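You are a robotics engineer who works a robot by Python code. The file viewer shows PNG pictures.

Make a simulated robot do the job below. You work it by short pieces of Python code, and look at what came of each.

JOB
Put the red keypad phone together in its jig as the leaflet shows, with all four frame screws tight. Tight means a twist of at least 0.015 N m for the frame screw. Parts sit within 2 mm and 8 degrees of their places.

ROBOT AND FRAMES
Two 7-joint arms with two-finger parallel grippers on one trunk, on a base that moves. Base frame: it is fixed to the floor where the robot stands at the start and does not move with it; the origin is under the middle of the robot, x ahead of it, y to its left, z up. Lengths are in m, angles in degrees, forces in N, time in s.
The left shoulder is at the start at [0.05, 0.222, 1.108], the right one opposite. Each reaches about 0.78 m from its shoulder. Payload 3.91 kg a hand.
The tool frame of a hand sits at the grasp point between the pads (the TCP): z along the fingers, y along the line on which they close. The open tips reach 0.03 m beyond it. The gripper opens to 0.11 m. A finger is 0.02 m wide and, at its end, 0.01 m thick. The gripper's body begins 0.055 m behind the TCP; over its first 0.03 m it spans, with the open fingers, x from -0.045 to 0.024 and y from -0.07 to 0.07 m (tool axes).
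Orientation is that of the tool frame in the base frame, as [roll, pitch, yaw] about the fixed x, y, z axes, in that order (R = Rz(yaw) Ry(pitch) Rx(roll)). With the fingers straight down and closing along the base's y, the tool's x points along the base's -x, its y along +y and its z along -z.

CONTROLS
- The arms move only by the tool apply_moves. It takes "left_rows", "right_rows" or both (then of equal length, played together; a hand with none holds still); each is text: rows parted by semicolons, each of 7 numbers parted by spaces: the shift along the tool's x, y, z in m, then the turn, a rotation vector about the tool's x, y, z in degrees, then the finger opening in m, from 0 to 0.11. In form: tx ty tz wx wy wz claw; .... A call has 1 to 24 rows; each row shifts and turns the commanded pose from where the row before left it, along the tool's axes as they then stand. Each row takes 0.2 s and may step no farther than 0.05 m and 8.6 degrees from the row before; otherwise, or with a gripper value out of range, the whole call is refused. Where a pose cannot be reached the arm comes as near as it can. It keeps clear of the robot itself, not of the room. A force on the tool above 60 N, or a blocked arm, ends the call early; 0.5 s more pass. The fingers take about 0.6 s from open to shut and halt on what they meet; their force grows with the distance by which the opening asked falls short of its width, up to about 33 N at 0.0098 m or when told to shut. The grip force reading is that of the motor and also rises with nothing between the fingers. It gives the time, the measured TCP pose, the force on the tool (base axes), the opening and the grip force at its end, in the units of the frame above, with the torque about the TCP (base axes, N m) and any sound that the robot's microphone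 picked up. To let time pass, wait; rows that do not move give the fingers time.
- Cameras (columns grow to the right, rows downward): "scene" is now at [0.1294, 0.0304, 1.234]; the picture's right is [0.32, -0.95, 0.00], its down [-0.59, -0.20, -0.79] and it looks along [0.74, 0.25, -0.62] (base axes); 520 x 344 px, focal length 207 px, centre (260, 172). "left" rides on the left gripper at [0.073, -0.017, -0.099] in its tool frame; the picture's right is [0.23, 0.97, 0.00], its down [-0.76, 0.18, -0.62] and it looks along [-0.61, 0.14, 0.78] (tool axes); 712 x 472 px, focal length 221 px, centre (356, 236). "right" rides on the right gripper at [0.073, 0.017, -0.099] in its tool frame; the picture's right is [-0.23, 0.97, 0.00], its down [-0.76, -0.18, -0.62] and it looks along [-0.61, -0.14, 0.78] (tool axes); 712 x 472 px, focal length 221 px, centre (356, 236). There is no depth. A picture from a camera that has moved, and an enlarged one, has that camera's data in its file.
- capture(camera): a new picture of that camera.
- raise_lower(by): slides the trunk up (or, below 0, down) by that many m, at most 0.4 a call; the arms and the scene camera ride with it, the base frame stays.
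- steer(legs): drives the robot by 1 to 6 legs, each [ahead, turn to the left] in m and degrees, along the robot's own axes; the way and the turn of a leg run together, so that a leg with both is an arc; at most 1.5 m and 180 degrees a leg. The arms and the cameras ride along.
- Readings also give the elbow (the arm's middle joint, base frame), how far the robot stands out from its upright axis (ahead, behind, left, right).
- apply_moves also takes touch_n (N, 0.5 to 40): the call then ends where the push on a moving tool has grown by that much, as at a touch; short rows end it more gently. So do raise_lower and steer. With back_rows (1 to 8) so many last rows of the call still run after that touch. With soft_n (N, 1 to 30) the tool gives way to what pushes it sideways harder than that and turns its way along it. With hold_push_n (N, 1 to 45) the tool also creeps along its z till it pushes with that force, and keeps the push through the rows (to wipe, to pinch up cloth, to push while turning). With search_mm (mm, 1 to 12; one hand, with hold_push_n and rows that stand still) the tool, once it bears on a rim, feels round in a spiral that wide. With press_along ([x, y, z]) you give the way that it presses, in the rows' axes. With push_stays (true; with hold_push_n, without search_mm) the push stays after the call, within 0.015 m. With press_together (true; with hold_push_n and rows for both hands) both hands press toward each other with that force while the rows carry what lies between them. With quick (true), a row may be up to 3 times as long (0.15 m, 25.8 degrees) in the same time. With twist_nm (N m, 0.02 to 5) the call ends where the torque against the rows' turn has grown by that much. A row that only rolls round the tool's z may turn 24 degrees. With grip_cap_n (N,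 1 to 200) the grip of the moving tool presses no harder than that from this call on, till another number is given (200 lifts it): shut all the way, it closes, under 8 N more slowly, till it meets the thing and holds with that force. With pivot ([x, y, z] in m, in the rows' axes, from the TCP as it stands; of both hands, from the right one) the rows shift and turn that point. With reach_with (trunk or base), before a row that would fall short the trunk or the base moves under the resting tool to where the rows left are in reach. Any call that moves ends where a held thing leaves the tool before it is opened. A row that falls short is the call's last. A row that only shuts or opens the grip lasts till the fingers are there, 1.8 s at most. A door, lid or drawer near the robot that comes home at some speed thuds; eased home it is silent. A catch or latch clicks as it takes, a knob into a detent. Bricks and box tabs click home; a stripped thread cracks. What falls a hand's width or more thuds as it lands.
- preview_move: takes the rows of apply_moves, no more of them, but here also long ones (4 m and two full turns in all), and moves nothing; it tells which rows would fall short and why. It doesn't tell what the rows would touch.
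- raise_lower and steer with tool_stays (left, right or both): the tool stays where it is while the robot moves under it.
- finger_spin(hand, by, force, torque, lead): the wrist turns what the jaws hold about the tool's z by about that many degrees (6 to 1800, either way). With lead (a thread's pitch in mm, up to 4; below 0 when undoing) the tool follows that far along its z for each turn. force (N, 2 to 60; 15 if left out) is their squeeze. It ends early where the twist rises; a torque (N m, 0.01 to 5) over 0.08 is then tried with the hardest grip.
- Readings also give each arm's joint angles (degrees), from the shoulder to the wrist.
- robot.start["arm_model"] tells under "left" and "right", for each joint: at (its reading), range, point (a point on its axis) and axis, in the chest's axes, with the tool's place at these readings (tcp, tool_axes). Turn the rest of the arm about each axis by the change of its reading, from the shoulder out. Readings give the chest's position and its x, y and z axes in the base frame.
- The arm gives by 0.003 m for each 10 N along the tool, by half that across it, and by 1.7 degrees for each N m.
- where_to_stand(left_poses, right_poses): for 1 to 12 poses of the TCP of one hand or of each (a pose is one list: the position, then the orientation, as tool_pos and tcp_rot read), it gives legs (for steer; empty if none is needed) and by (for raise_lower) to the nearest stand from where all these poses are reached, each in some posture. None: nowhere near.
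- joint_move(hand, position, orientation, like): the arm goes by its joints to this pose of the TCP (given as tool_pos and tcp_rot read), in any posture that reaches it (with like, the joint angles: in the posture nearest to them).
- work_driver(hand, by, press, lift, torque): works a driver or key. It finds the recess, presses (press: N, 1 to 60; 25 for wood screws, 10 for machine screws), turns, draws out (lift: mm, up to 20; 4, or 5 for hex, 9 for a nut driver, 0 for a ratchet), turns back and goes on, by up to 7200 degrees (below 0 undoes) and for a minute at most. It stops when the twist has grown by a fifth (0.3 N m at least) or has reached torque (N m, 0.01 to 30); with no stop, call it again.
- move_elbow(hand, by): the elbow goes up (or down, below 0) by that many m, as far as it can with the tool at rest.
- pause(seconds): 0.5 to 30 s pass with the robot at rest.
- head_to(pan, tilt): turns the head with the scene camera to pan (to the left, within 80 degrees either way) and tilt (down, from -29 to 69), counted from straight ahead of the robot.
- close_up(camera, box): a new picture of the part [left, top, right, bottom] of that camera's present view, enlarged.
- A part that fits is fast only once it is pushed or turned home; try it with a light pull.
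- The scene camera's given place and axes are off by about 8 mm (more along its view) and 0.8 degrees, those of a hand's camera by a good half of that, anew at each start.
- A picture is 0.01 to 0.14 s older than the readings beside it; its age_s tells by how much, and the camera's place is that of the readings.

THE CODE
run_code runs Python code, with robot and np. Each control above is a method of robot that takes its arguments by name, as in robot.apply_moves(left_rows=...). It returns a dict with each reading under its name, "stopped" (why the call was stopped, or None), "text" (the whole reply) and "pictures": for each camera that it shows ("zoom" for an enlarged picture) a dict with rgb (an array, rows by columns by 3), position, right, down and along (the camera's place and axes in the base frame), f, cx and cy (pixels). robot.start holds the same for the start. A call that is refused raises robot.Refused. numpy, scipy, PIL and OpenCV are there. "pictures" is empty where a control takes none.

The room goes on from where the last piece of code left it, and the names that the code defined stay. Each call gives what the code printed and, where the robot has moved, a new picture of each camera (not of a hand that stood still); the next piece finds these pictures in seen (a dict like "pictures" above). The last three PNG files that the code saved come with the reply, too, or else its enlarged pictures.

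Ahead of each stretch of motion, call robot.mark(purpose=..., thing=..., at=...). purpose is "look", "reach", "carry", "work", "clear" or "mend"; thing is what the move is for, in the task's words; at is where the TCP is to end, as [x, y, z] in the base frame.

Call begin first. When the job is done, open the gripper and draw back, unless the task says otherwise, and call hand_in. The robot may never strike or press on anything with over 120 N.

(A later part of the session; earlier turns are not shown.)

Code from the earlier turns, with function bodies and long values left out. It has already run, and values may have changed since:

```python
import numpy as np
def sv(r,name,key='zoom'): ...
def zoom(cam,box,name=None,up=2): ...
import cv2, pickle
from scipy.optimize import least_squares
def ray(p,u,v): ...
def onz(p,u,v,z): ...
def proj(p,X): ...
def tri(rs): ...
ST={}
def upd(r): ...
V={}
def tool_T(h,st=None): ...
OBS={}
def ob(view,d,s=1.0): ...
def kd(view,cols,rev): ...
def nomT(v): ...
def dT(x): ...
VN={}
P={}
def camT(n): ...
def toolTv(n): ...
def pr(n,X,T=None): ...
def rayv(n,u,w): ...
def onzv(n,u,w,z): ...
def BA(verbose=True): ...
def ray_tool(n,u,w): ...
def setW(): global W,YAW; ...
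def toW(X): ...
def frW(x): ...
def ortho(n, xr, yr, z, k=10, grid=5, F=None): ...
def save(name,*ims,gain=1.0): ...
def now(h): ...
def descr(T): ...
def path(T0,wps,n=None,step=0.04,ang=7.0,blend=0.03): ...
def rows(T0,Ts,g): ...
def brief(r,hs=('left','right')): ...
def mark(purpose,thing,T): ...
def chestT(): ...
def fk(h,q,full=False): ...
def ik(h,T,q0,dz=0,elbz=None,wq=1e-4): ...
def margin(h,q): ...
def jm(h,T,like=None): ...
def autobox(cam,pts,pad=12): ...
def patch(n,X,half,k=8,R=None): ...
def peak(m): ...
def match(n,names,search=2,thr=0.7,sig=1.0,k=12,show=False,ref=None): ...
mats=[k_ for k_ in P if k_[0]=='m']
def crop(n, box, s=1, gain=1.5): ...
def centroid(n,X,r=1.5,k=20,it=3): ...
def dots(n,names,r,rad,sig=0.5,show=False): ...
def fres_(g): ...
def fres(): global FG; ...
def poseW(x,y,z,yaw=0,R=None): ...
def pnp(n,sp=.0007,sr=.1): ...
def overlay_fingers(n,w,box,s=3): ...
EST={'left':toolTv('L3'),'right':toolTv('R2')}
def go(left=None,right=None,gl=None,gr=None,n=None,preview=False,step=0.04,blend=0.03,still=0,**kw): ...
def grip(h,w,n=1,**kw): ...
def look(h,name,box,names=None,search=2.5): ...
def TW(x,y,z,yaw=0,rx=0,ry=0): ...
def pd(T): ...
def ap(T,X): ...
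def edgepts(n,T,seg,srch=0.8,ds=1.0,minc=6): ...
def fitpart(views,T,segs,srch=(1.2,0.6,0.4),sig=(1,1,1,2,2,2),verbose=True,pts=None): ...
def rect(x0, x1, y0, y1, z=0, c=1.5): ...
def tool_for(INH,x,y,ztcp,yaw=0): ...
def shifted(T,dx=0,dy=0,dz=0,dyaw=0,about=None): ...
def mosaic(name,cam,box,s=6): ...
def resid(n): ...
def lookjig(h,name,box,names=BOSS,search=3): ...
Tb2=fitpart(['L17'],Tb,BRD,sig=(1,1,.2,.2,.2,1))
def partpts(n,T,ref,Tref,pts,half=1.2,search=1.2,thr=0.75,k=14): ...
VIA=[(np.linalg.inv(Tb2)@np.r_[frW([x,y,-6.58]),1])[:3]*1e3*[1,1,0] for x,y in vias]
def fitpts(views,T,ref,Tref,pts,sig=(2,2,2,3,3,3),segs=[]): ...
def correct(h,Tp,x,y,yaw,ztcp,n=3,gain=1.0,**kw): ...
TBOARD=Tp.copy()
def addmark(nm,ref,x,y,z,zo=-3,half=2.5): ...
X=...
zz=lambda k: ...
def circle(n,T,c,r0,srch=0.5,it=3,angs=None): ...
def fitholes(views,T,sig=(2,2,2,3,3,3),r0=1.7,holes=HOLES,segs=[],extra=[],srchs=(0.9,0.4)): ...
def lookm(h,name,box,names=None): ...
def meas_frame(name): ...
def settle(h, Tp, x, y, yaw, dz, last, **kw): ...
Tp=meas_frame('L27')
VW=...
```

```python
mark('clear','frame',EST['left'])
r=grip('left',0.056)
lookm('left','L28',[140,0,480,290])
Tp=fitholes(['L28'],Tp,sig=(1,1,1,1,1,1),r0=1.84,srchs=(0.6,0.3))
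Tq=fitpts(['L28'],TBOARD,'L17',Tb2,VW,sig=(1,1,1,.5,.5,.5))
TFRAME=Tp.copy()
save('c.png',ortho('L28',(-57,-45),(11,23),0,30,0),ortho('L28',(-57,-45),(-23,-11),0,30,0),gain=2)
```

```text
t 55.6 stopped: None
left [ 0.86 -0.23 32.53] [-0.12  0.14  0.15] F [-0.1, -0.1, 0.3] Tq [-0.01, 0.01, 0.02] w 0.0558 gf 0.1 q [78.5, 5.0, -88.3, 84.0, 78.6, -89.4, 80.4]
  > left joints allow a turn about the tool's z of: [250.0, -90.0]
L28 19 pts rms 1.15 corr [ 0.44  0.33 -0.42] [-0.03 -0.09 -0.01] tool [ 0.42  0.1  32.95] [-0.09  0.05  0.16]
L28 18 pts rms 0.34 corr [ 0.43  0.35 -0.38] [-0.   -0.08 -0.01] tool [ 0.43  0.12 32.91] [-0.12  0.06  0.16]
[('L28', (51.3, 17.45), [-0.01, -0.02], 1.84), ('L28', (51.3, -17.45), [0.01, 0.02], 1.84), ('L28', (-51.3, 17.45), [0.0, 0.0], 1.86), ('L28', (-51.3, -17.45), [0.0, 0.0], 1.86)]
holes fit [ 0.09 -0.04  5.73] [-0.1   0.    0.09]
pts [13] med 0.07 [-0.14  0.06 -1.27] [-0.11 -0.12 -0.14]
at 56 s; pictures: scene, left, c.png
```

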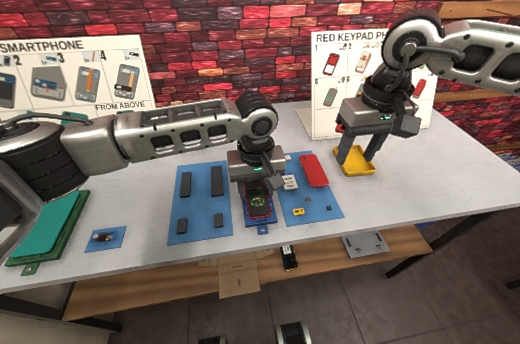

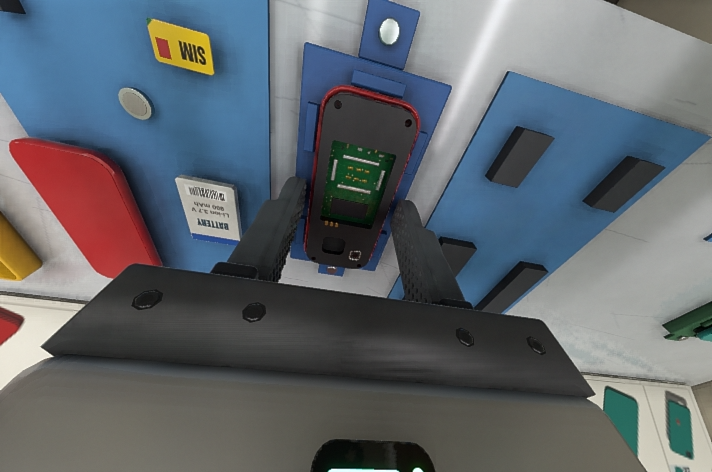

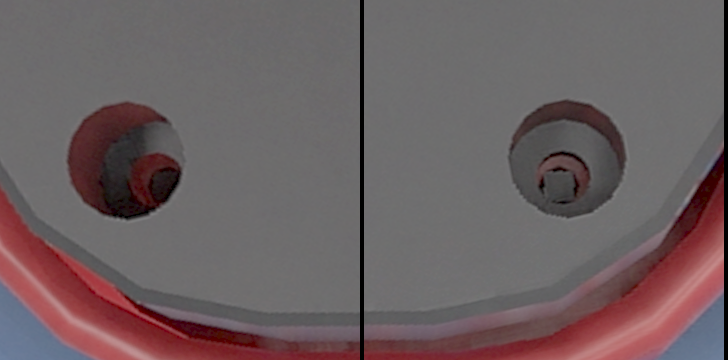

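```python
mosaic('R28','right',[440,200,700,275]);VN['R28']=VN['R21'].copy()
save('a.png',np.concatenate([ortho(n,(200,240),(75,215),-13,10) for n in('R2','S1')],0),gain=1.2)
save('b.png',crop('R2',[585,222,675,262],3,1.2))
save('c.png',ortho('L21w',(110,140),(-125,-55),-6.4,14),ortho('L1',(110,140),(-125,-55),-6.4,8),gain=1.0)
print(toW(P['tip']))
```

```text
[220.1798  89.156  -15.021 ]
at 56 s; pictures: a.png, b.png, c.png
```

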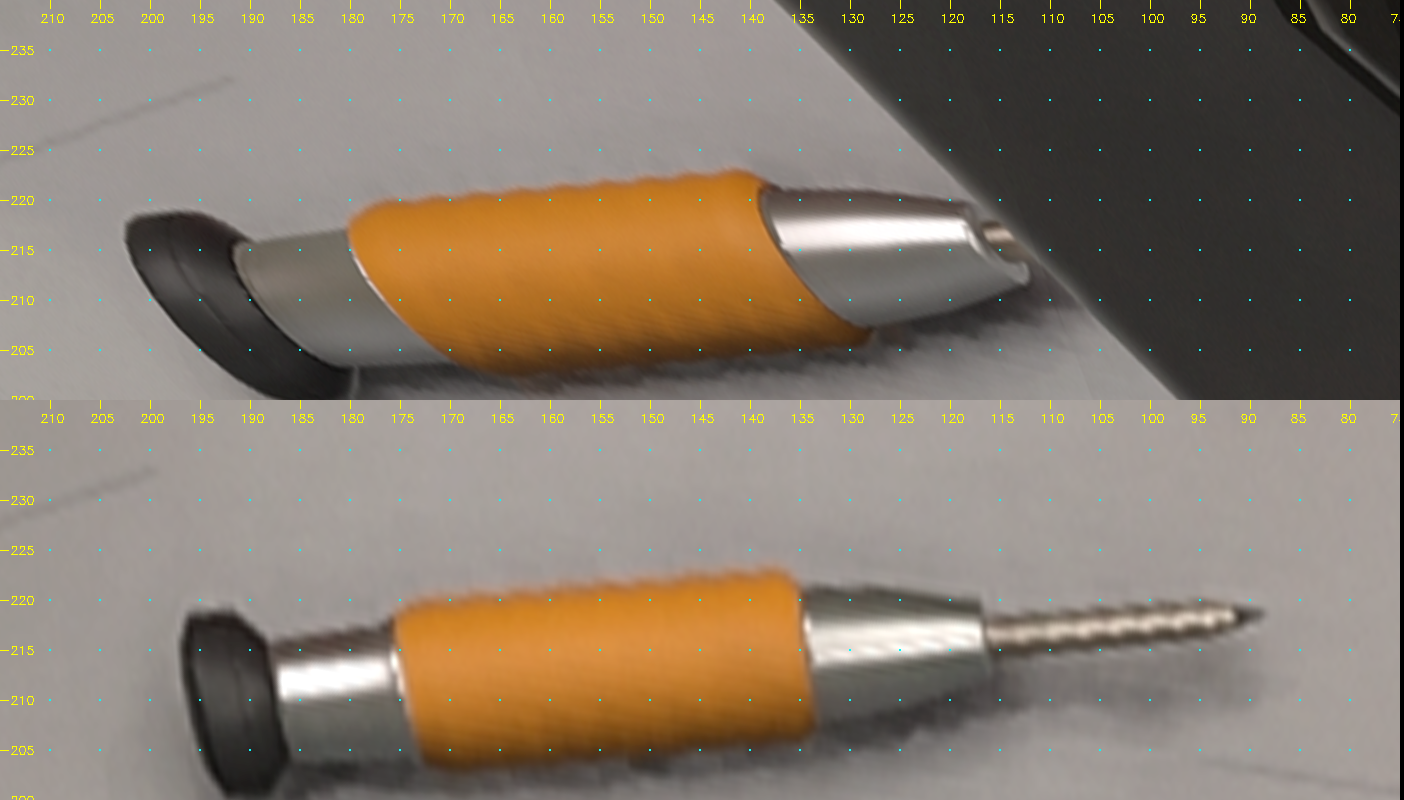

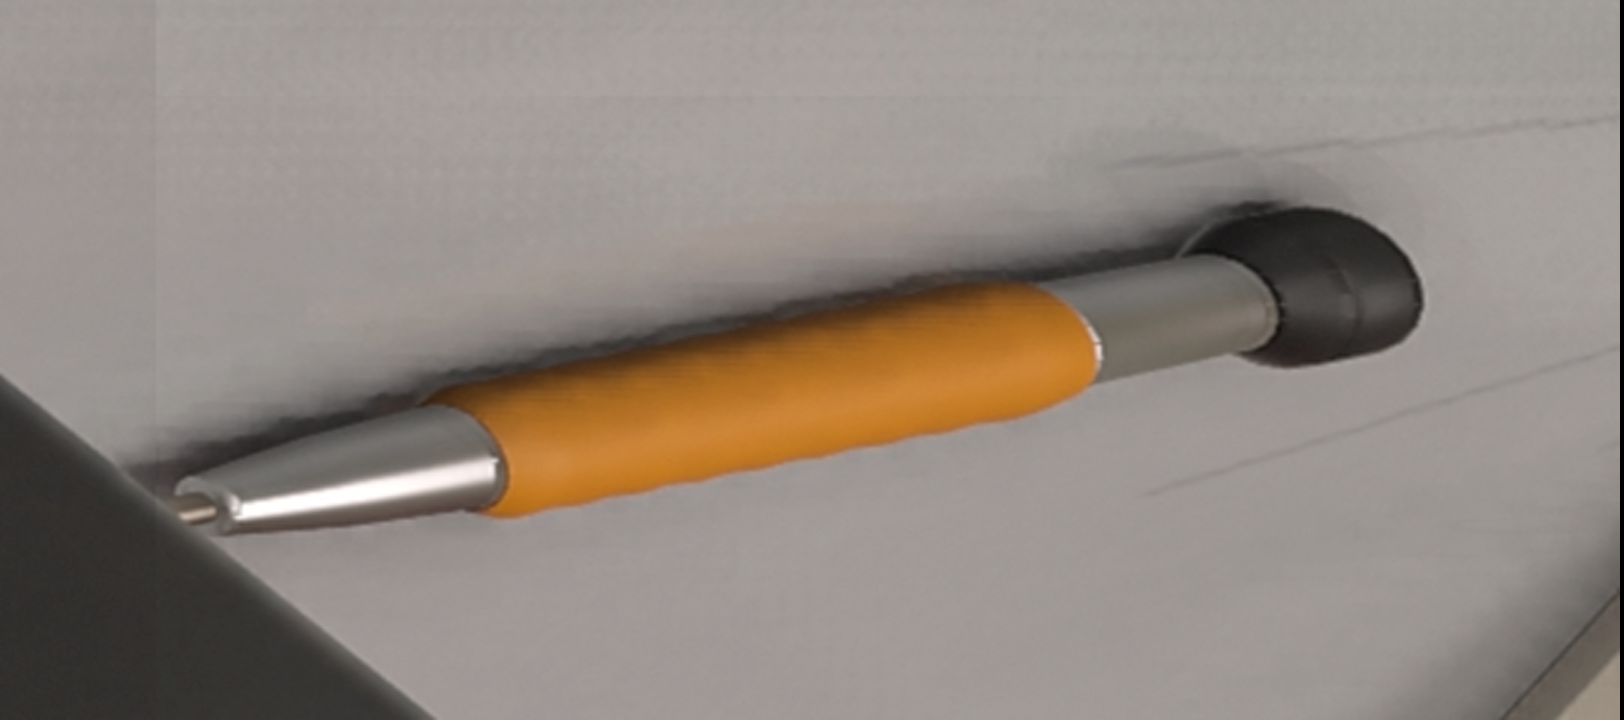

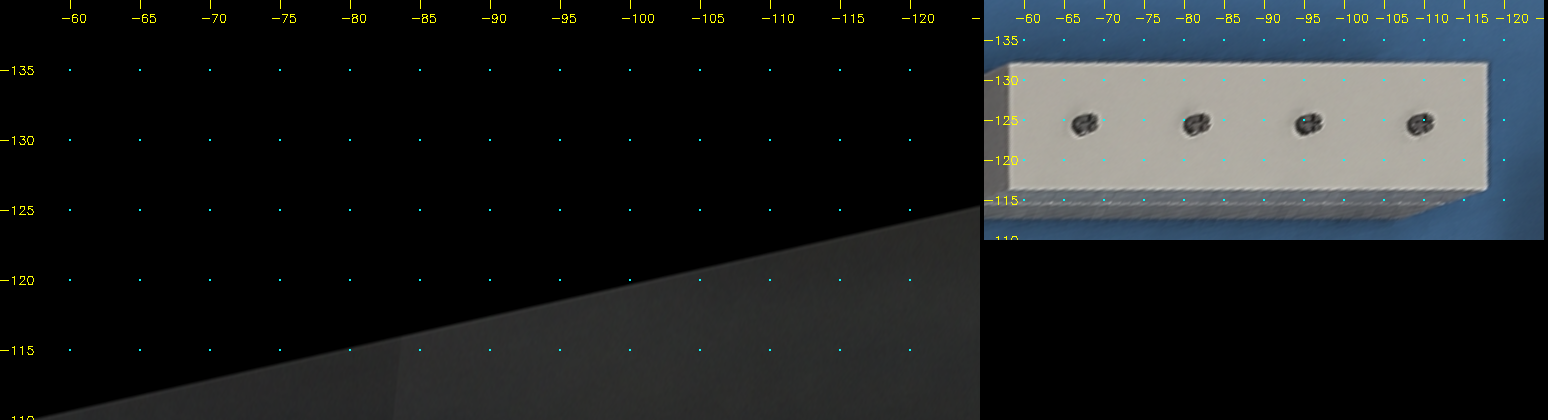

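```python
def Rw(z,x):
    z=np.array(z,float);z/=np.linalg.norm(z);x=np.array(x,float);x-=z*(x@z);x/=np.linalg.norm(x);return np.stack([x,np.cross(z,x),z],1)
def pose_pt(pt,R,off):
    # pose whose tool point off (mm) lies at W point pt
    q=np.array(pt,float)-R@np.array(off,float);return poseW(*q,R=R)
u=np.array([-9.5,108,2.]);u/=np.linalg.norm(u);G=np.array([214.4,139.5,-13.3])
ql=np.array(ST['left_joint angles']);qr=np.array(ST['right_joint angles'])
print(toW((chestT()@np.r_[0.05,.2222,0,1])[:3]),toW((chestT()@np.r_[0.05,-.2222,0,1])[:3]))
for lean in(0,4,8,12):
    z=np.array([np.sin(np.radians(lean)),0.087*np.sin(np.radians(lean)),-np.cos(np.radians(lean))])
    for dz in(0,-0.05):
        for up in(0,25):
            T=pose_pt(G+[0,0,up],Rw(z,-u),(0,0,26));q,e,el=ik('left',T,ql+[0,0,0,-30,0,0,80],dz=dz);print(lean,dz,up,np.round(q),round(e,2))
for az in(-30,-50,-70,-90):
    a=np.radians(az);T=pose_pt((20,100,130),Rw((np.cos(a),np.sin(a),0),(0,0,-1)),(0,0,26))
    for g in([60,40,-80,90,60,-40,60],[50,40,-60,100,0,-50,90]):
        q,e,el=ik('left',T,np.array(g,float));print(az,np.round(q),round(e,2),np.round(el,2))
    q,e,el=ik('right',poseW(20,100,172,az+90),qr);print('   R',np.round(q),round(e,2))
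```

```text
[-359.8704  281.6002  288.042 ] [-371.1077 -162.6491  288.042 ]
0 0 0 [ 81.  -9. -78.   8.  75. -81. 113.] 7.36
0 0 25 [ 83.  -9. -81.   8.  79. -84. 113.] 5.27
0 -0.05 0 [ 86.  -9. -83.   8.  82. -86. 113.] 3.91
0 -0.05 25 [ 88.  -9. -83.   8.  82. -89. 113.] 3.26
4 0 0 [ 81.  -3. -86.  20.  80. -79. 120.] 0.0
4 0 25 [ 83.  -1. -85.  25.  81. -82. 122.] 0.0
4 -0.05 0 [ 85.   0. -85.  27.  81. -85. 123.] 0.0
4 -0.05 25 [ 87.   1. -84.  28.  81. -87. 124.] 0.0
8 0 0 [ 80.   4. -87.  35.  77. -77. 129.] 0.0
8 0 25 [ 82.   5. -85.  38.  77. -80. 130.] 0.0
8 -0.05 0 [ 84.   6. -84.  40.  77. -83. 130.] 0.0
8 -0.05 25 [ 86.   6. -83.  40.  77. -85. 130.] 0.0
12 0 0 [ 80.   8. -89.  45.  74. -74. 135.] 0.0
12 0 25 [ 82.   9. -86.  47.  74. -77. 135.] 0.0
12 -0.05 0 [ 83.  10. -84.  48.  73. -81. 135.] 0.0
12 -0.05 25 [ 85.  10. -81.  49.  72. -84. 135.] 0.0
-30 [ 16.  42. -53. 135. -33. -42.  67.] 0.0 [ 0.13  0.41 -0.22]
-30 [ 32.  48. -70. 135. -38. -49.  81.] 0.0 [ 0.17  0.43 -0.18]
   R [  98.    4.  -87.   79.  -82.   95. -166.] 0.0
-50 [ 15.  49. -41. 129.  12. -12.  34.] 0.0 [ 0.12  0.44 -0.19]
-50 [ 26.  56. -55. 129. -28. -13.  79.] 0.0 [ 0.14  0.46 -0.16]
   R [  99.    4.  -88.   79.  -81.   94. -146.] 0.0
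-70 [ 62.  61. -89. 116.  30.  19.  36.] 0.0 [ 0.19  0.47 -0.08]
-70 [ 41.  59. -63. 116. -12.  17.  72.] 0.0 [ 0.17  0.47 -0.12]
   R [ 100.    4.  -89.   79.  -80.   93. -126.] 0.0
-90 [ 31.  42. -37.  98. 135. -56. -79.] 0.0 [ 0.18  0.41 -0.19]
-90 [ 54.  53. -72.  98. -15.  46.  79.] 0.0 [ 0.21  0.45 -0.11]
   R [ 100.    4.  -89.   79.  -80.   93. -106.] 0.0
at 56 s; pictures: none, as the robot has not moved
```

```python
lean=np.radians(7);zl=np.array([np.sin(lean),0.087*np.sin(lean),-np.cos(lean)]);zl-=u*(zl@u)
RD=Rw(zl,-u);TD=pose_pt(G,RD,(0,0,26));TDh=pose_pt(G-RD[:,2]*22,RD,(0,0,26))
mid=poseW(110,80,85,55)
go(left=[shifted(EST['left'],0,0,30),mid,pose_pt(G-RD[:,2]*55,RD,(0,0,26)),TDh],gl=0.026,preview=True)
Tlift=pose_pt(G+[-40,0,75],RD,(0,0,26));q0,e,_=ik('left',Tlift,np.array([80,4,-87,35,77,-77,129.]));print(np.round(q0),e)
a=np.radians(-75);RH=Rw((np.cos(a),np.sin(a),0),(0,0,-1));TH=pose_pt((40,90,125),RH,(0,0,26))
C=chestT()
for g in([70,50,-90,100,30,35,40],[75,50,-95,100,60,35,10],[60,50,-80,100,0,30,70]):
    q1,e,el=ik('left',TH,np.array(g,float));print(np.round(q1),e)
    for s_ in np.linspace(0,1,6):
        A,pts=fk('left',q0+(q1-q0)*s_,True);A=C@A
        print('  tip',np.round(toW(ap(A,(51,0,26)))),'cap',np.round(toW(ap(A,(-57,0,26)))),'cam',np.round(toW(ap(A,(95,-17,-99)))),'elbow',np.round(toW((C@np.r_[pts[3],1])[:3])))
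```

```text
21 rows: every row is in reach
[ 86.  14. -85.  59.  79. -88. 141.] 2.9812674545107574e-05
[ 71.  56. -98. 107.  26.  27.  43.] 0.00029400734758888226
  tip [179.  89.  61.] cap [169. 196.  63.] cam [184.  43. 186.] elbow [-66. 327. 271.]
  tip [211.  98.  45.] cap [247. 200.  50.] cam [155.  66. 162.] elbow [-77. 369. 255.]
  tip [214. 103.  40.] cap [284. 178.  71.] cam [111. 101. 125.] elbow [-95. 410. 242.]
  tip [186. 101.  42.] cap [261. 138. 110.] cam [ 66. 144.  82.] elbow [-119.  448.  232.]
  tip [128.  95.  52.] cap [175. 100. 149.] cam [ 28. 183.  46.] elbow [-148.  482.  226.]
  tip [40. 90. 74.] cap [ 40.  90. 182.] cam [ -9. 206.  30.] elbow [-182.  513.  225.]
[  78.   55. -107.  107.   36.   29.   35.] 0.0028214857122235994
  tip [179.  89.  61.] cap [169. 196.  63.] cam [184.  43. 186.] elbow [-66. 327. 271.]
  tip [208.  96.  48.] cap [247. 197.  54.] cam [151.  64. 164.] elbow [-76. 368. 262.]
  tip [208. 101.  41.] cap [282. 172.  74.] cam [105. 101. 126.] elbow [-92. 408. 254.]
  tip [179. 100.  39.] cap [257. 130. 108.] cam [ 62. 147.  82.] elbow [-114.  446.  248.]
  tip [123.  94.  48.] cap [170.  94. 145.] cam [ 26. 186.  46.] elbow [-141.  480.  244.]
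  tip [40. 90. 74.] cap [ 40.  90. 182.] cam [ -9. 206.  30.] elbow [-173.  510.  243.]
[ 55.  56. -77. 107.  -0.  24.  64.] 9.581328045158536e-06
  tip [179.  89.  61.] cap [169. 196.  63.] cam [184.  43. 186.] elbow [-66. 327. 271.]
  tip [220.  99.  42.] cap [248. 203.  44.] cam [164.  66. 158.] elbow [-79. 369. 241.]
  tip [230. 103.  43.] cap [290. 189.  70.] cam [124.  96. 124.] elbow [-100.  410.  216.]
  tip [203. 100.  55.] cap [271. 154. 119.] cam [ 78. 134.  86.] elbow [-129.  447.  197.]
  tip [139.  93.  68.] cap [183. 113. 164.] cam [ 33. 173.  51.] elbow [-164.  482.  186.]
  tip [40. 90. 74.] cap [ 40.  90. 182.] cam [ -9. 206.  30.] elbow [-201.  512.  185.]
at 56 s; pictures: scene
```

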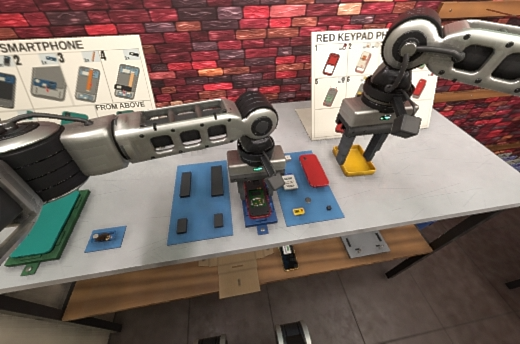

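```python
mark('reach','screwdriver',TD)
r=go(left=[shifted(EST['left'],0,0,30),mid,pose_pt(G-RD[:,2]*55,RD,(0,0,26)),TDh],gl=lambda s:0.056 if s<0.2 else 0.026)
mosaic('L29','left',[150,0,560,300]);VN['L29']=np.zeros(6)
save('a.png',crop('L29',[290,70,430,290],1,1.3))
```

```text
t 60.3 stopped: None
left [209.7  136.61  35.74] [-7.23 -1.17 95.24] F [0.4, 0.8, -0.5] Tq [-0.02, 0.04, -0.02] w 0.0257 gf 0.1 q [80.0, 3.5, -79.6, 36.1, 70.8, -82.7, 129.0]
  > left joints allow a turn about the tool's z of: [300.0, -40.0]
at 60 s; pictures: scene, left, a.png
```

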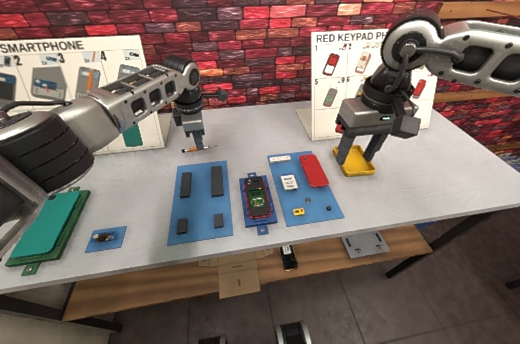

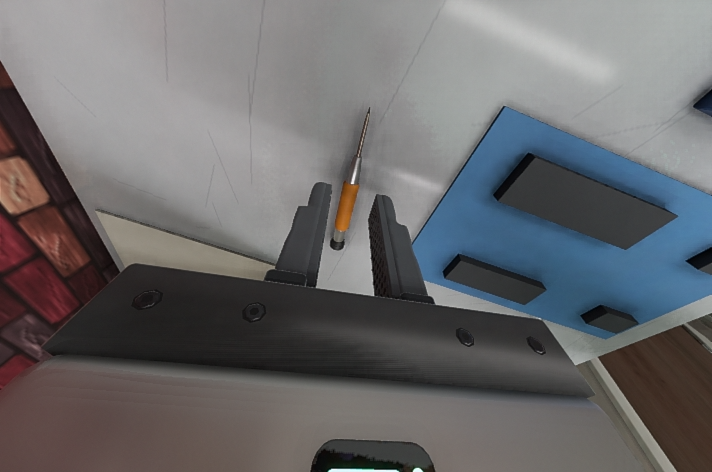

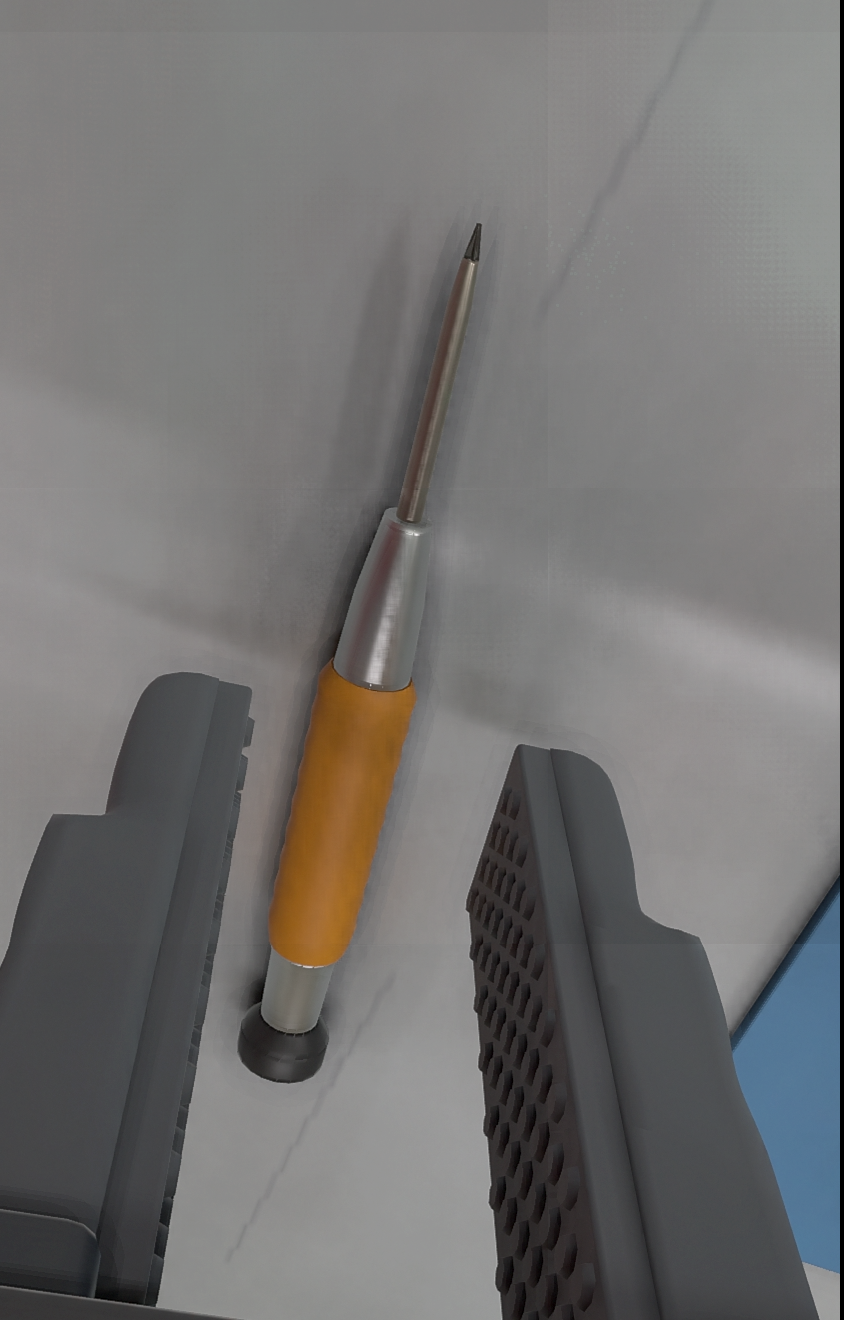

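```python
match('L29',['mLFR','mLFL','mLNL','mLNR'],search=3,thr=0.8,show=True);pnp('L29')
def sil(n,T,s0,s1,r,srch=0.8):
    # silhouette points of a cylinder about T's z axis (origin at the tip, z toward the cap)
    c=(np.linalg.inv(T)@np.r_[camT(n)[:3,3],1])[:3]*1e3;nn=np.cross([0,0,1.],c);nn/=np.linalg.norm(nn);out=[]
    for sg in(1,-1):
        e=edgepts(n,T,(np.array([0,0,s0])+sg*r*nn,np.array([0,0,s1])+sg*r*nn,sg*nn),srch,1.0,4)
        out+=[q[2] for q in e]
    return np.array(out).reshape(-1,2)
def linedist(n,T,uv):
    o=camT(n)[:3,3];R=camT(n)[:3,:3];v=V[n]
    d=np.c_[(uv[:,0]-v['cx'])/v['f'],(uv[:,1]-v['cy'])/v['f'],np.ones(len(uv))]@R.T
    m=np.cross(d,T[:3,2]);m/=np.linalg.norm(m,axis=1)[:,None];return abs(m@(T[:3,3]-o))*1e3
RAD={'shaft':1.2,'sleeve':5.45}
def fitdrv(spec,T,tips={},freeR=False,sig=(3,3,3,3,3),srchs=(1.5,0.7,0.4)):
    T0=T.copy();x=np.zeros(7);sg=np.r_[np.array(sig[:3])*1e-3,np.radians(sig[3:]),[0.5 if freeR else .01]*2]
    for sr in srchs:
        T=T0@dT(np.r_[x[:5],0]);rad={'shaft':RAD['shaft']+x[5],'sleeve':RAD['sleeve']+x[6]}
        E=[(n,k,sil(n,T,s0,s1,rad[k],min(sr,1.0) if k=='shaft' else sr)) for n,k,s0,s1 in spec];E=[e for e in E if len(e[2])]
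        def f(x):
            Tt=T0@dT(np.r_[x[:5],0]);rad={'shaft':RAD['shaft']+x[5],'sleeve':RAD['sleeve']+x[6]}
            r=[(linedist(n,Tt,uv)-rad[k])/0.15 for n,k,uv in E]+[(pr(n,Tt[:3,3])-np.array(q))/0.7 for n,q in tips.items()]
            return np.concatenate(r+[x/sg])
        s=least_squares(f,x,x_scale=np.r_[[1e-3]*5,1,1],loss='soft_l1',f_scale=0.7);x=s.x
    T=T0@dT(np.r_[x[:5],0]);rad={'shaft':RAD['shaft']+x[5],'sleeve':RAD['sleeve']+x[6]}
    print('tip',np.round(toW(T[:3,3]),2),'axis',np.round(W[:3,:3].T@T[:3,2],4),{k:round(float(v),2) for k,v in rad.items()},[(n,k,len(uv),round(float(np.median(linedist(n,T,uv)-rad[k])),2)) for n,k,uv in E],{n:np.round(pr(n,T[:3,3])-q,1).tolist() for n,q in tips.items()})
    return T
def cropuv(n,box,s,q): b=V[n]['box'];return np.array([(box[0]-b[0])*6+(q[0]+.5)/s,(box[1]-b[1])*6+(q[1]+.5)/s])
tip29=cropuv('L29',[290,70,430,290],1,(479,223))
X,e=tri([rayv('L29',*tip29),rayv('R1',*OBS[('R1','tip')][:2]),rayv('S1',*OBS[('S1','tip')][:2])]);print(toW(X),e)
T=poseW(*toW(X),R=Rw(u,(0,0,1)))
Tdr=fitdrv([('L29','sleeve',49,82),('L29','shaft',8,26),('R2','sleeve',52,80),('S1','sleeve',49,82),('R1','shaft',8,24)],T,{'L29':tip29,'R1':OBS[('R1','tip')][:2]},freeR=True)
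Fd=Tdr@np.array([[0,0,1,0],[0,-1,0,0],[1,0,0,0],[0,0,0,1.]])
save('a.png',ortho('L29',(-5,115),(-12,12),0,10,5,F=Fd),ortho('S1',(-5,115),(-12,12),0,10,5,F=Fd),gain=1.3)
```

```text
L29 []
Traceback (most recent call last):
  File "code63", line 2, in <module>
    match('L29',['mLFR','mLFL','mLNL','mLNR'],search=3,thr=0.8,show=True);pnp('L29')
                                                                          ~~~^^^^^^^
  File "code21", line 6, in pnp
    s=least_squares(f,np.zeros(6),x_scale=1e-3,loss='soft_l1',f_scale=2);VN[n]=s.x
  File "code21", line 5, in f
    VN[n]=x;return np.r_[((pr(n,X)-q[:,:2])/q[:,2:3]).ravel(),x/np.array([sp]*3+[np.radians(sr)]*3)]
                           ~~^^^^^
  File "code10", line 30, in pr
    v=V[n];T=camT(n) if T is None else T;Y=(np.asarray(X,float)-T[:3,3])@T[:3,:3]
                                            ~~~~~~~~~~~~~~~~~~~^~~~~~~~
ValueError: operands could not be broadcast together with shapes (0,) (3,)
at 60 s; pictures: none, as the robot has not moved
```

```python
print(V['L29']['box'],V['L29']['rgb'].shape,[np.round(pr('L29',P[k])/6+[150,0]) for k in('mLFR','mLFL')])
save('a.png',ortho('L29',(130,175),(45,85),-17,12),ortho('L29',(130,175),(185,225),-17,12),ortho('R1',(130,175),(45,85),-17,12),gain=1.3)
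print(toW(P['mLFR']),toW(P['mLFL']))
```

```text
[150, 0, 560, 300] (1800, 2460, 3) [array([506., 109.]), array([396., 272.])]
[151.8112  64.8088 -17.2764] [151.7174 204.6665 -16.8963]
at 60 s; pictures: a.png
```

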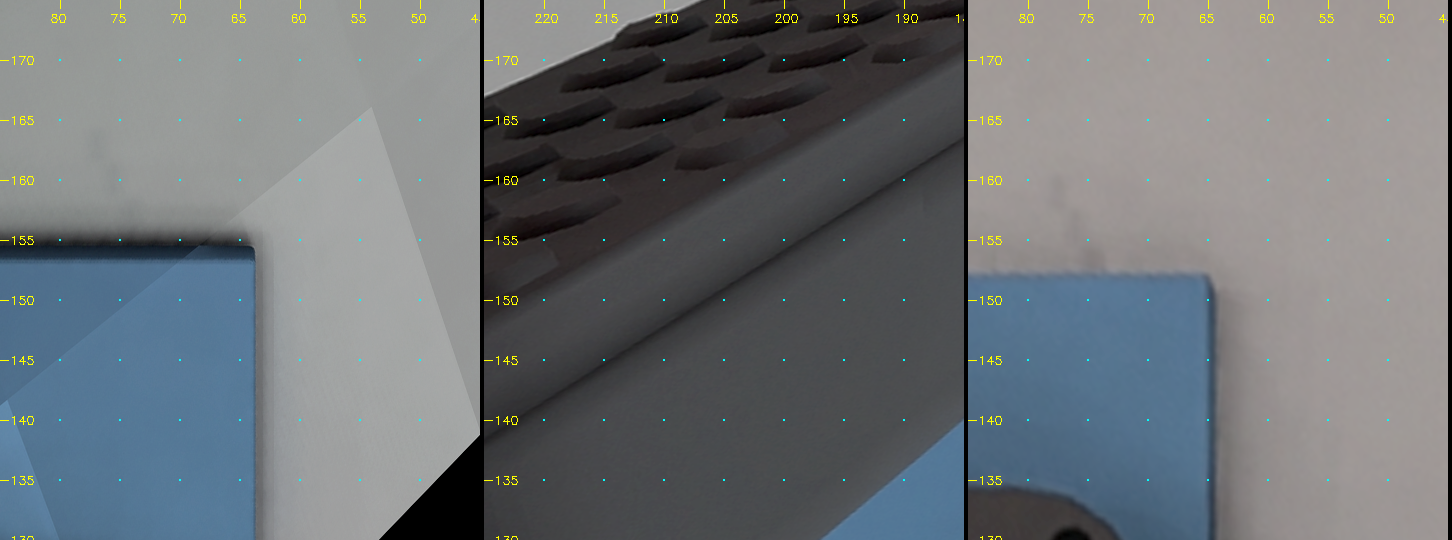

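```python
def sil(n,T,s0,s1,r,srch=0.8):
    c=(np.linalg.inv(T)@np.r_[camT(n)[:3,3],1])[:3]*1e3;nn=np.cross([0,0,1.],c);nn/=np.linalg.norm(nn);out=[]
    for sg in(1,-1):
        e=edgepts(n,T,(np.array([0,0,s0])+sg*r*nn,np.array([0,0,s1])+sg*r*nn,sg*nn),srch,1.0,4)
        out+=[q[2] for q in e]
    return np.array(out).reshape(-1,2)
def linedist(n,T,uv):
    Tc=camT(n);o=Tc[:3,3];R=Tc[:3,:3];v=V[n]
    d=np.c_[(uv[:,0]-v['cx'])/v['f'],(uv[:,1]-v['cy'])/v['f'],np.ones(len(uv))]@R.T
    m=np.cross(d,T[:3,2]);m/=np.linalg.norm(m,axis=1)[:,None];return abs(m@(T[:3,3]-o))*1e3
RAD={'shaft':1.2,'sleeve':5.45}
def fitdrv(spec,T,tips={},freeR=False,sig=(3,3,3,3,3),srchs=(1.5,0.7,0.4)):
    T0=T.copy();x=np.zeros(7);sg=np.r_[np.array(sig[:3])*1e-3,np.radians(sig[3:]),[0.5 if freeR else .01]*2]
    for sr in srchs:
        T=T0@dT(np.r_[x[:5],0]);rad={'shaft':RAD['shaft']+x[5],'sleeve':RAD['sleeve']+x[6]}
        E=[(n,k,sil(n,T,s0,s1,rad[k],min(sr,0.7) if k=='shaft' else sr)) for n,k,s0,s1 in spec];E=[e for e in E if len(e[2])]
        def f(x):
            Tt=T0@dT(np.r_[x[:5],0]);rad={'shaft':RAD['shaft']+x[5],'sleeve':RAD['sleeve']+x[6]}
            r=[(linedist(n,Tt,uv)-rad[k])/0.15 for n,k,uv in E]+[(pr(n,Tt[:3,3])-np.array(q))/0.7 for n,q in tips.items()]
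            return np.concatenate(r+[x/sg])
        s=least_squares(f,x,x_scale=np.r_[[1e-3]*5,1,1],loss='soft_l1',f_scale=0.7);x=s.x
    T=T0@dT(np.r_[x[:5],0]);rad={'shaft':RAD['shaft']+x[5],'sleeve':RAD['sleeve']+x[6]}
    print('tip',np.round(toW(T[:3,3]),2),'axis',np.round(W[:3,:3].T@T[:3,2],4),{k:round(float(v),2) for k,v in rad.items()},[(n,k,len(uv),round(float(np.median(linedist(n,T,uv)-rad[k])),2)) for n,k,uv in E],{n:np.round(pr(n,T[:3,3])-q,1).tolist() for n,q in tips.items()})
    return T
def cropuv(n,box,s,q): b=V[n]['box'];return np.array([(box[0]-b[0])*6+(q[0]+.5)/s,(box[1]-b[1])*6+(q[1]+.5)/s])
tip29=cropuv('L29',[290,70,430,290],1,(479,223))
OBS[('L29','mLFR')]=(*pr('L29',frW([153.1,63.7,-17])),1.0);OBS[('L29','tip')]=(*tip29,3.0);pnp('L29')
X,e=tri([rayv('L29',*tip29),rayv('R1',*OBS[('R1','tip')][:2]),rayv('S1',*OBS[('S1','tip')][:2])]);print(toW(X),e)
T=poseW(*toW(X),R=Rw(u,(0,0,1)))
Tdr=fitdrv([('L29','sleeve',49,82),('L29','shaft',8,26),('R2','sleeve',52,80),('S1','sleeve',49,82),('R1','shaft',8,24)],T,{'L29':tip29,'R1':OBS[('R1','tip')][:2]},freeR=True)
Fd=Tdr@np.array([[0,0,1,0],[0,-1,0,0],[1,0,0,0],[0,0,0,1.]])
save('a.png',ortho('L29',(-5,115),(-12,12),0,10,5,F=Fd),ortho('S1',(-5,115),(-12,12),0,10,5,F=Fd),gain=1.3)
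```

```text
L29 2 pts rms 2.58 corr [-1.23  0.71 -0.65] [-0.02 -0.01 -0.01] tool [208.8  137.75  36.32] [-7.21 -1.18 95.25]
[220.2203  89.0822 -15.0547] [np.float64(0.00021187593004420578), np.float64(5.7622800189324745e-05), np.float64(0.00019111039510565106)]
tip [220.59  88.97 -14.91] axis [-0.0921  0.9957  0.0044] {'shaft': 0.77, 'sleeve': 5.67} [('L29', 'sleeve', 66, 0.08), ('L29', 'shaft', 26, -0.01), ('R2', 'sleeve', 54, -0.06), ('S1', 'sleeve', 64, -0.01), ('R1', 'shaft', 24, -0.02)] {'L29': [-4.1, -0.0], 'R1': [-0.2, 1.2]}
at 60 s; pictures: a.png
```

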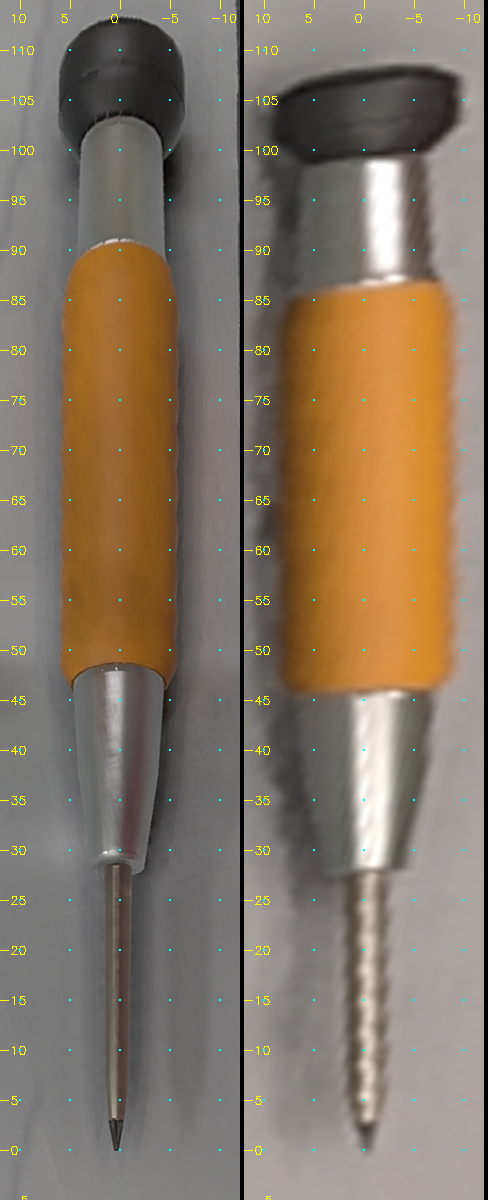

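```python
EST['left']=toolTv('L29');RAD={'shaft':1.25,'sleeve':5.67}
u=np.array([-0.0921,0.9957,0.008]);u/=np.linalg.norm(u);TIP0=np.array([220.3,89.0,-14.95]);G=TIP0+49*u
lean=np.radians(6);zl=np.array([np.sin(lean),0.09*np.sin(lean),-np.cos(lean)]);zl-=u*(zl@u);RD=Rw(zl,-u)
TD=pose_pt(G,RD,(0,0,27.0));print(descr(TD))
r=go(left=TD,gl=0.020,n=5,touch_n=3)
mosaic('L30','left',[300,70,520,290]);VN['L30']=np.zeros(6)
save('a.png',crop('L30',[300,70,420,290],0.8,1.3))
```

```text
(array([212.99, 137.32,  12.29]), array([-6.02, -0.46, 95.28]))
t 62.2 stopped: stopped in row 5 (left hand): the force on the tool changed by as much as was asked; the commanded pose now lies on the row's line, as far along as the tool got
left [212.7  135.39  12.29] [-5.99 -0.49 95.22] F [-0.1, -0.5, -0.4] Tq [-0.02, -0.02, 0.02] w 0.02 gf 0.0 q [78.5, -0.7, -78.8, 26.5, 71.0, -80.1, 123.8]
  > left joints allow a turn about the tool's z of: [290.0, -50.0]
  > stopped in row 5 (left hand): the force on the tool changed by as much as was asked; the commanded pose now lies on the row's line, as far along as the tool got
at 62 s; pictures: scene, left, a.png
```

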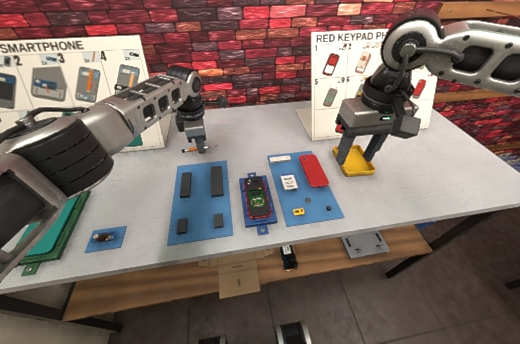

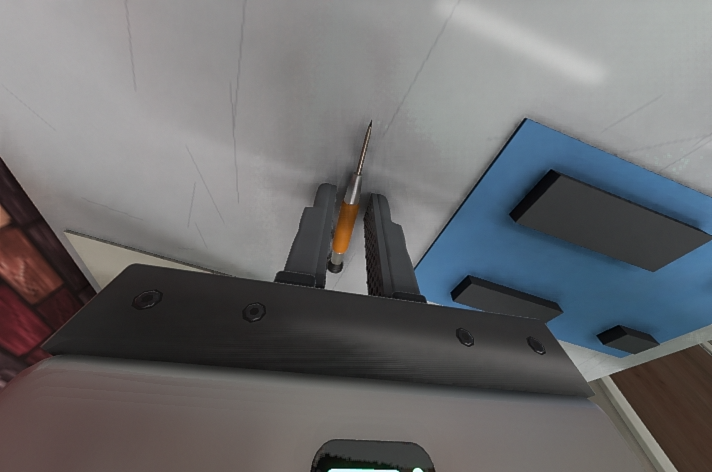

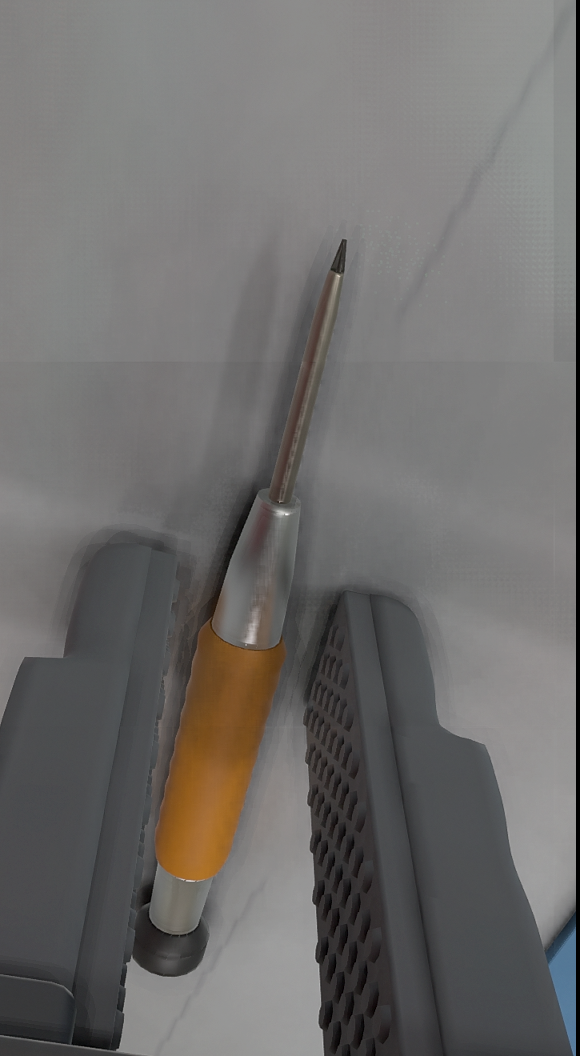

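```python
r=grip('left',0,grip_cap_n=16)
EST['left']=now('left')
a=np.radians(-75);RH=Rw((np.cos(a),np.sin(a),0),(0,0,-1));TH=pose_pt((30,90,145),RH,(0,0,27))
mark('carry','screwdriver',TH)
Tlift=pose_pt(G+[-65,-5,85],RD,(0,0,27))
r=go(left=[shifted(EST['left'],-3,0,30),Tlift])
mosaic('L31','left',[300,70,420,290]);VN['L31']=np.zeros(6)
save('a.png',crop('L31',[300,70,420,290],0.8,1.3))
q0=np.array(ST['left_joint angles'])
q1,e,el=ik('left',TH,np.array([70,50,-90,100,30,35,40.]));print(np.round(q1),e)
for s_ in np.linspace(0,1,6):
    A,pts=fk('left',q0+(q1-q0)*s_,True);A=chestT()@A
    print('  tip',np.round(toW(ap(A,(49,0,26)))),'cap',np.round(toW(ap(A,(-59,0,26)))),'cam',np.round(toW(ap(A,(115,-17,-99)))),'elbow',np.round(toW((chestT()@np.r_[pts[3],1])[:3])))
```

```text
t 62.9 stopped: None
left [214.25 136.59  11.86] [-5.96 -0.47 95.22] F [0.1, -0.2, 0.1] Tq [0.0, -0.02, 0.01] w 0.0107 gf 14.2 q [78.6, -1.1, -78.7, 25.6, 71.0, -80.0, 123.4]
  > left joints allow a turn about the tool's z of: [290.0, -50.0]
t 64.5 stopped: None
left [148.71 133.2   98.6 ] [-6.02 -0.58 95.2 ] F [-0.8, -0.4, -0.3] Tq [0.0, 0.02, 0.0] w 0.0107 gf 14.5 q [82.9, 16.2, -77.5, 66.7, 74.3, -94.0, 145.3]
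  > left joints allow a turn about the tool's z of: [310.0, -30.0]
[ 73.  58. -98. 111.  26.  24.  44.] 5.0646433681224995e-05
  tip [155.  86.  72.] cap [145. 193.  73.] cam [165.  19. 198.] elbow [-69. 339. 257.]
  tip [191.  93.  63.] cap [226. 195.  65.] cam [130.  42. 181.] elbow [-81. 381. 247.]
  tip [198.  98.  63.] cap [268. 175.  92.] cam [ 81.  82. 142.] elbow [-100.  421.  240.]
  tip [172.  97.  67.] cap [248. 136. 134.] cam [ 37. 133.  93.] elbow [-125.  458.  235.]
  tip [116.  93.  77.] cap [163. 100. 174.] cam [  7. 181.  50.] elbow [-155.  492.  233.]
  tip [30. 91. 96.] cap [ 30.  91. 204.] cam [-19. 207.  30.] elbow [-189.  521.  235.]
at 65 s; pictures: scene, left, a.png
```

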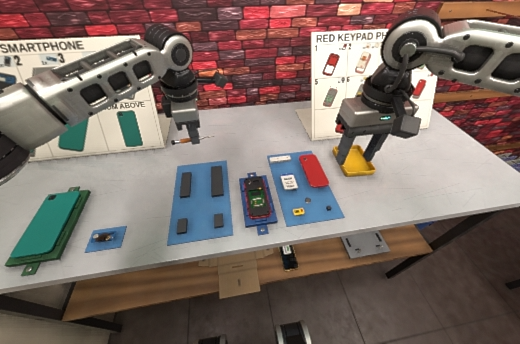

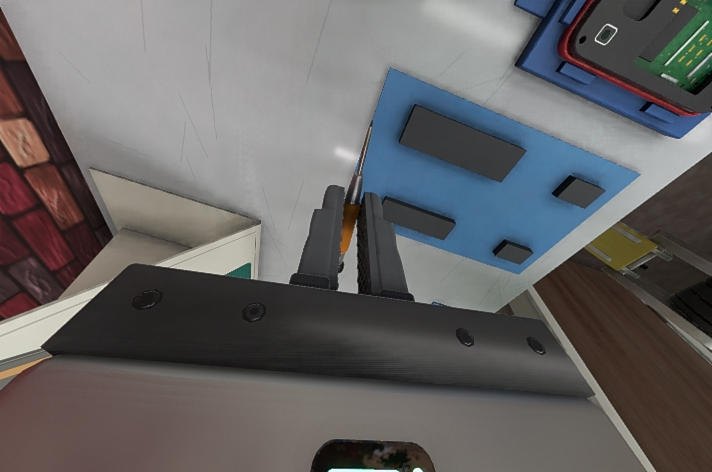

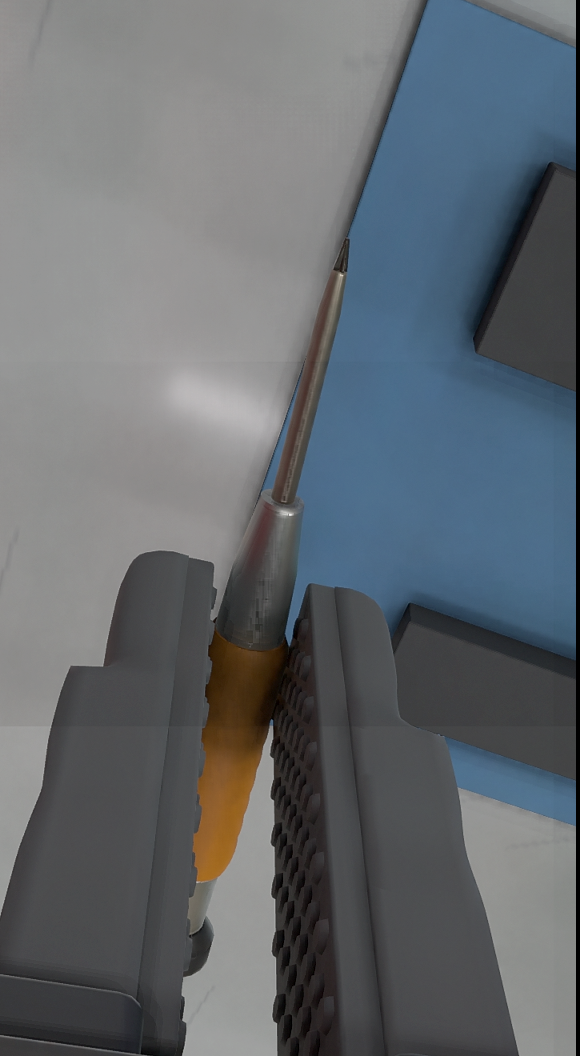

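```python
r=jm('left',TH,q1);EST['left']=now('left')
TRh=poseW(30,90,242,15)
go(right=[poseW(-10,-120,215,4),poseW(22,40,246,12),TRh],gr=0.026,preview=True)
```

```text
solution.py:74: UserWarning: Gimbal lock detected. Setting third angle to zero since it is not possible to uniquely determine all angles.
t 68.9 stopped: None
left [ 23.4  115.86 144.58] [108.33 -89.83 176.64] F [0.1, 0.2, -0.3] Tq [0.04, 0.03, -0.01] w 0.0107 gf 14.0 q [71.5, 58.6, -95.8, 111.6, 24.1, 23.6, 45.7]
12 rows: every row is in reach
at 69 s; pictures: scene, left
```

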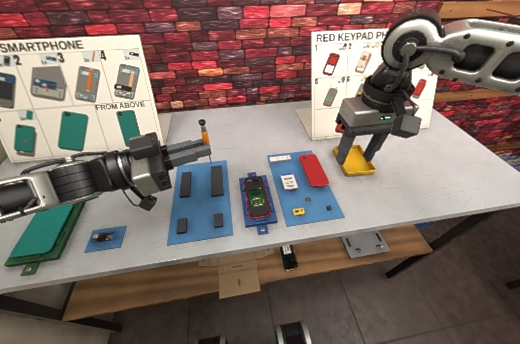

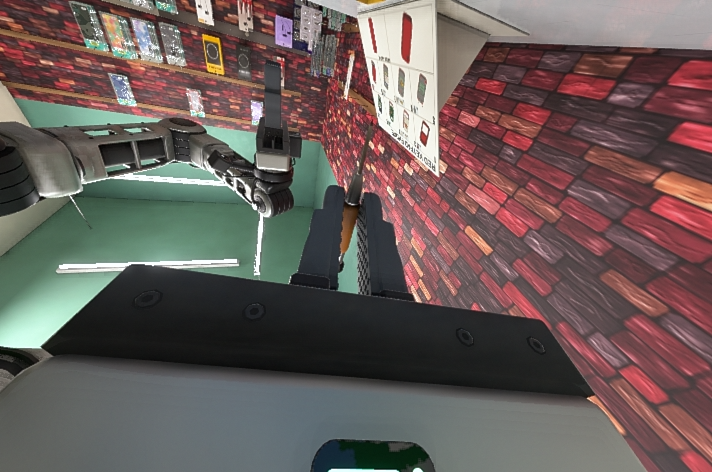

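```python
import warnings;warnings.filterwarnings('ignore')
mosaic('L32','left',[300,70,420,290]);VN['L32']=np.zeros(6)
mosaic('S32','scene',[160,105,350,250]);VN['S32']=np.zeros(6)
match('S32',mats+['simr','s0','s3','btFL','btFR'],search=3,thr=0.8,ref='S1');pnp('S32',.001,.15)
# driver in the left tool frame, from the picture against the mat
tip31=cropuv('L31',[300,70,420,290],0.8,(347,238))
Tg=toolTv('L31')@np.linalg.inv(TD)@poseW(*TIP0,R=Rw(u,(0,0,1)))
Tg=fitdrv([('L31','shaft',8,26),('L31','sleeve',47,50)],Tg,{'L31':tip31},sig=(1,1,1,1,1),srchs=(0.7,0.4))
DL=np.linalg.inv(toolTv('L31'))@Tg;print(DL[:3,3]*1e3,DL[:3,2])
Tq=toolTv('L32')@DL;print(toW(Tq[:3,3]),W[:3,:3].T@Tq[:3,2])
im=V['S32']['rgb'].copy()
for s_ in(0,46,86.5,108): cv2.circle(im,tuple(np.round(pr('S32',ap(Tq,(0,0,s_)))).astype(int)),2,(0,255,0),-1)
save('a.png',cv2.resize(im[60:380,160:360],None,fx=3,fy=3,interpolation=cv2.INTER_CUBIC),crop('L32',[300,70,420,290],0.75,1.5))
```

```text
S32 12 pts rms 0.81 corr [ 0.09 -0.06 -1.03] [0.01 0.01 0.01] tool
tip [156.2   84.78  71.19] axis [-0.1     0.995   0.0076] {'shaft': 1.25, 'sleeve': 5.67} [('L31', 'shaft', 35, 0.0), ('L31', 'sleeve', 6, -0.02)] {'L31': [-1.2, -0.1]}
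[49.1716 -0.2335 27.0885] [-1.      0.0096  0.0015]
[30.3199 89.6183 95.435 ] [0.0068 0.0013 1.    ]
at 69 s; pictures: a.png
```

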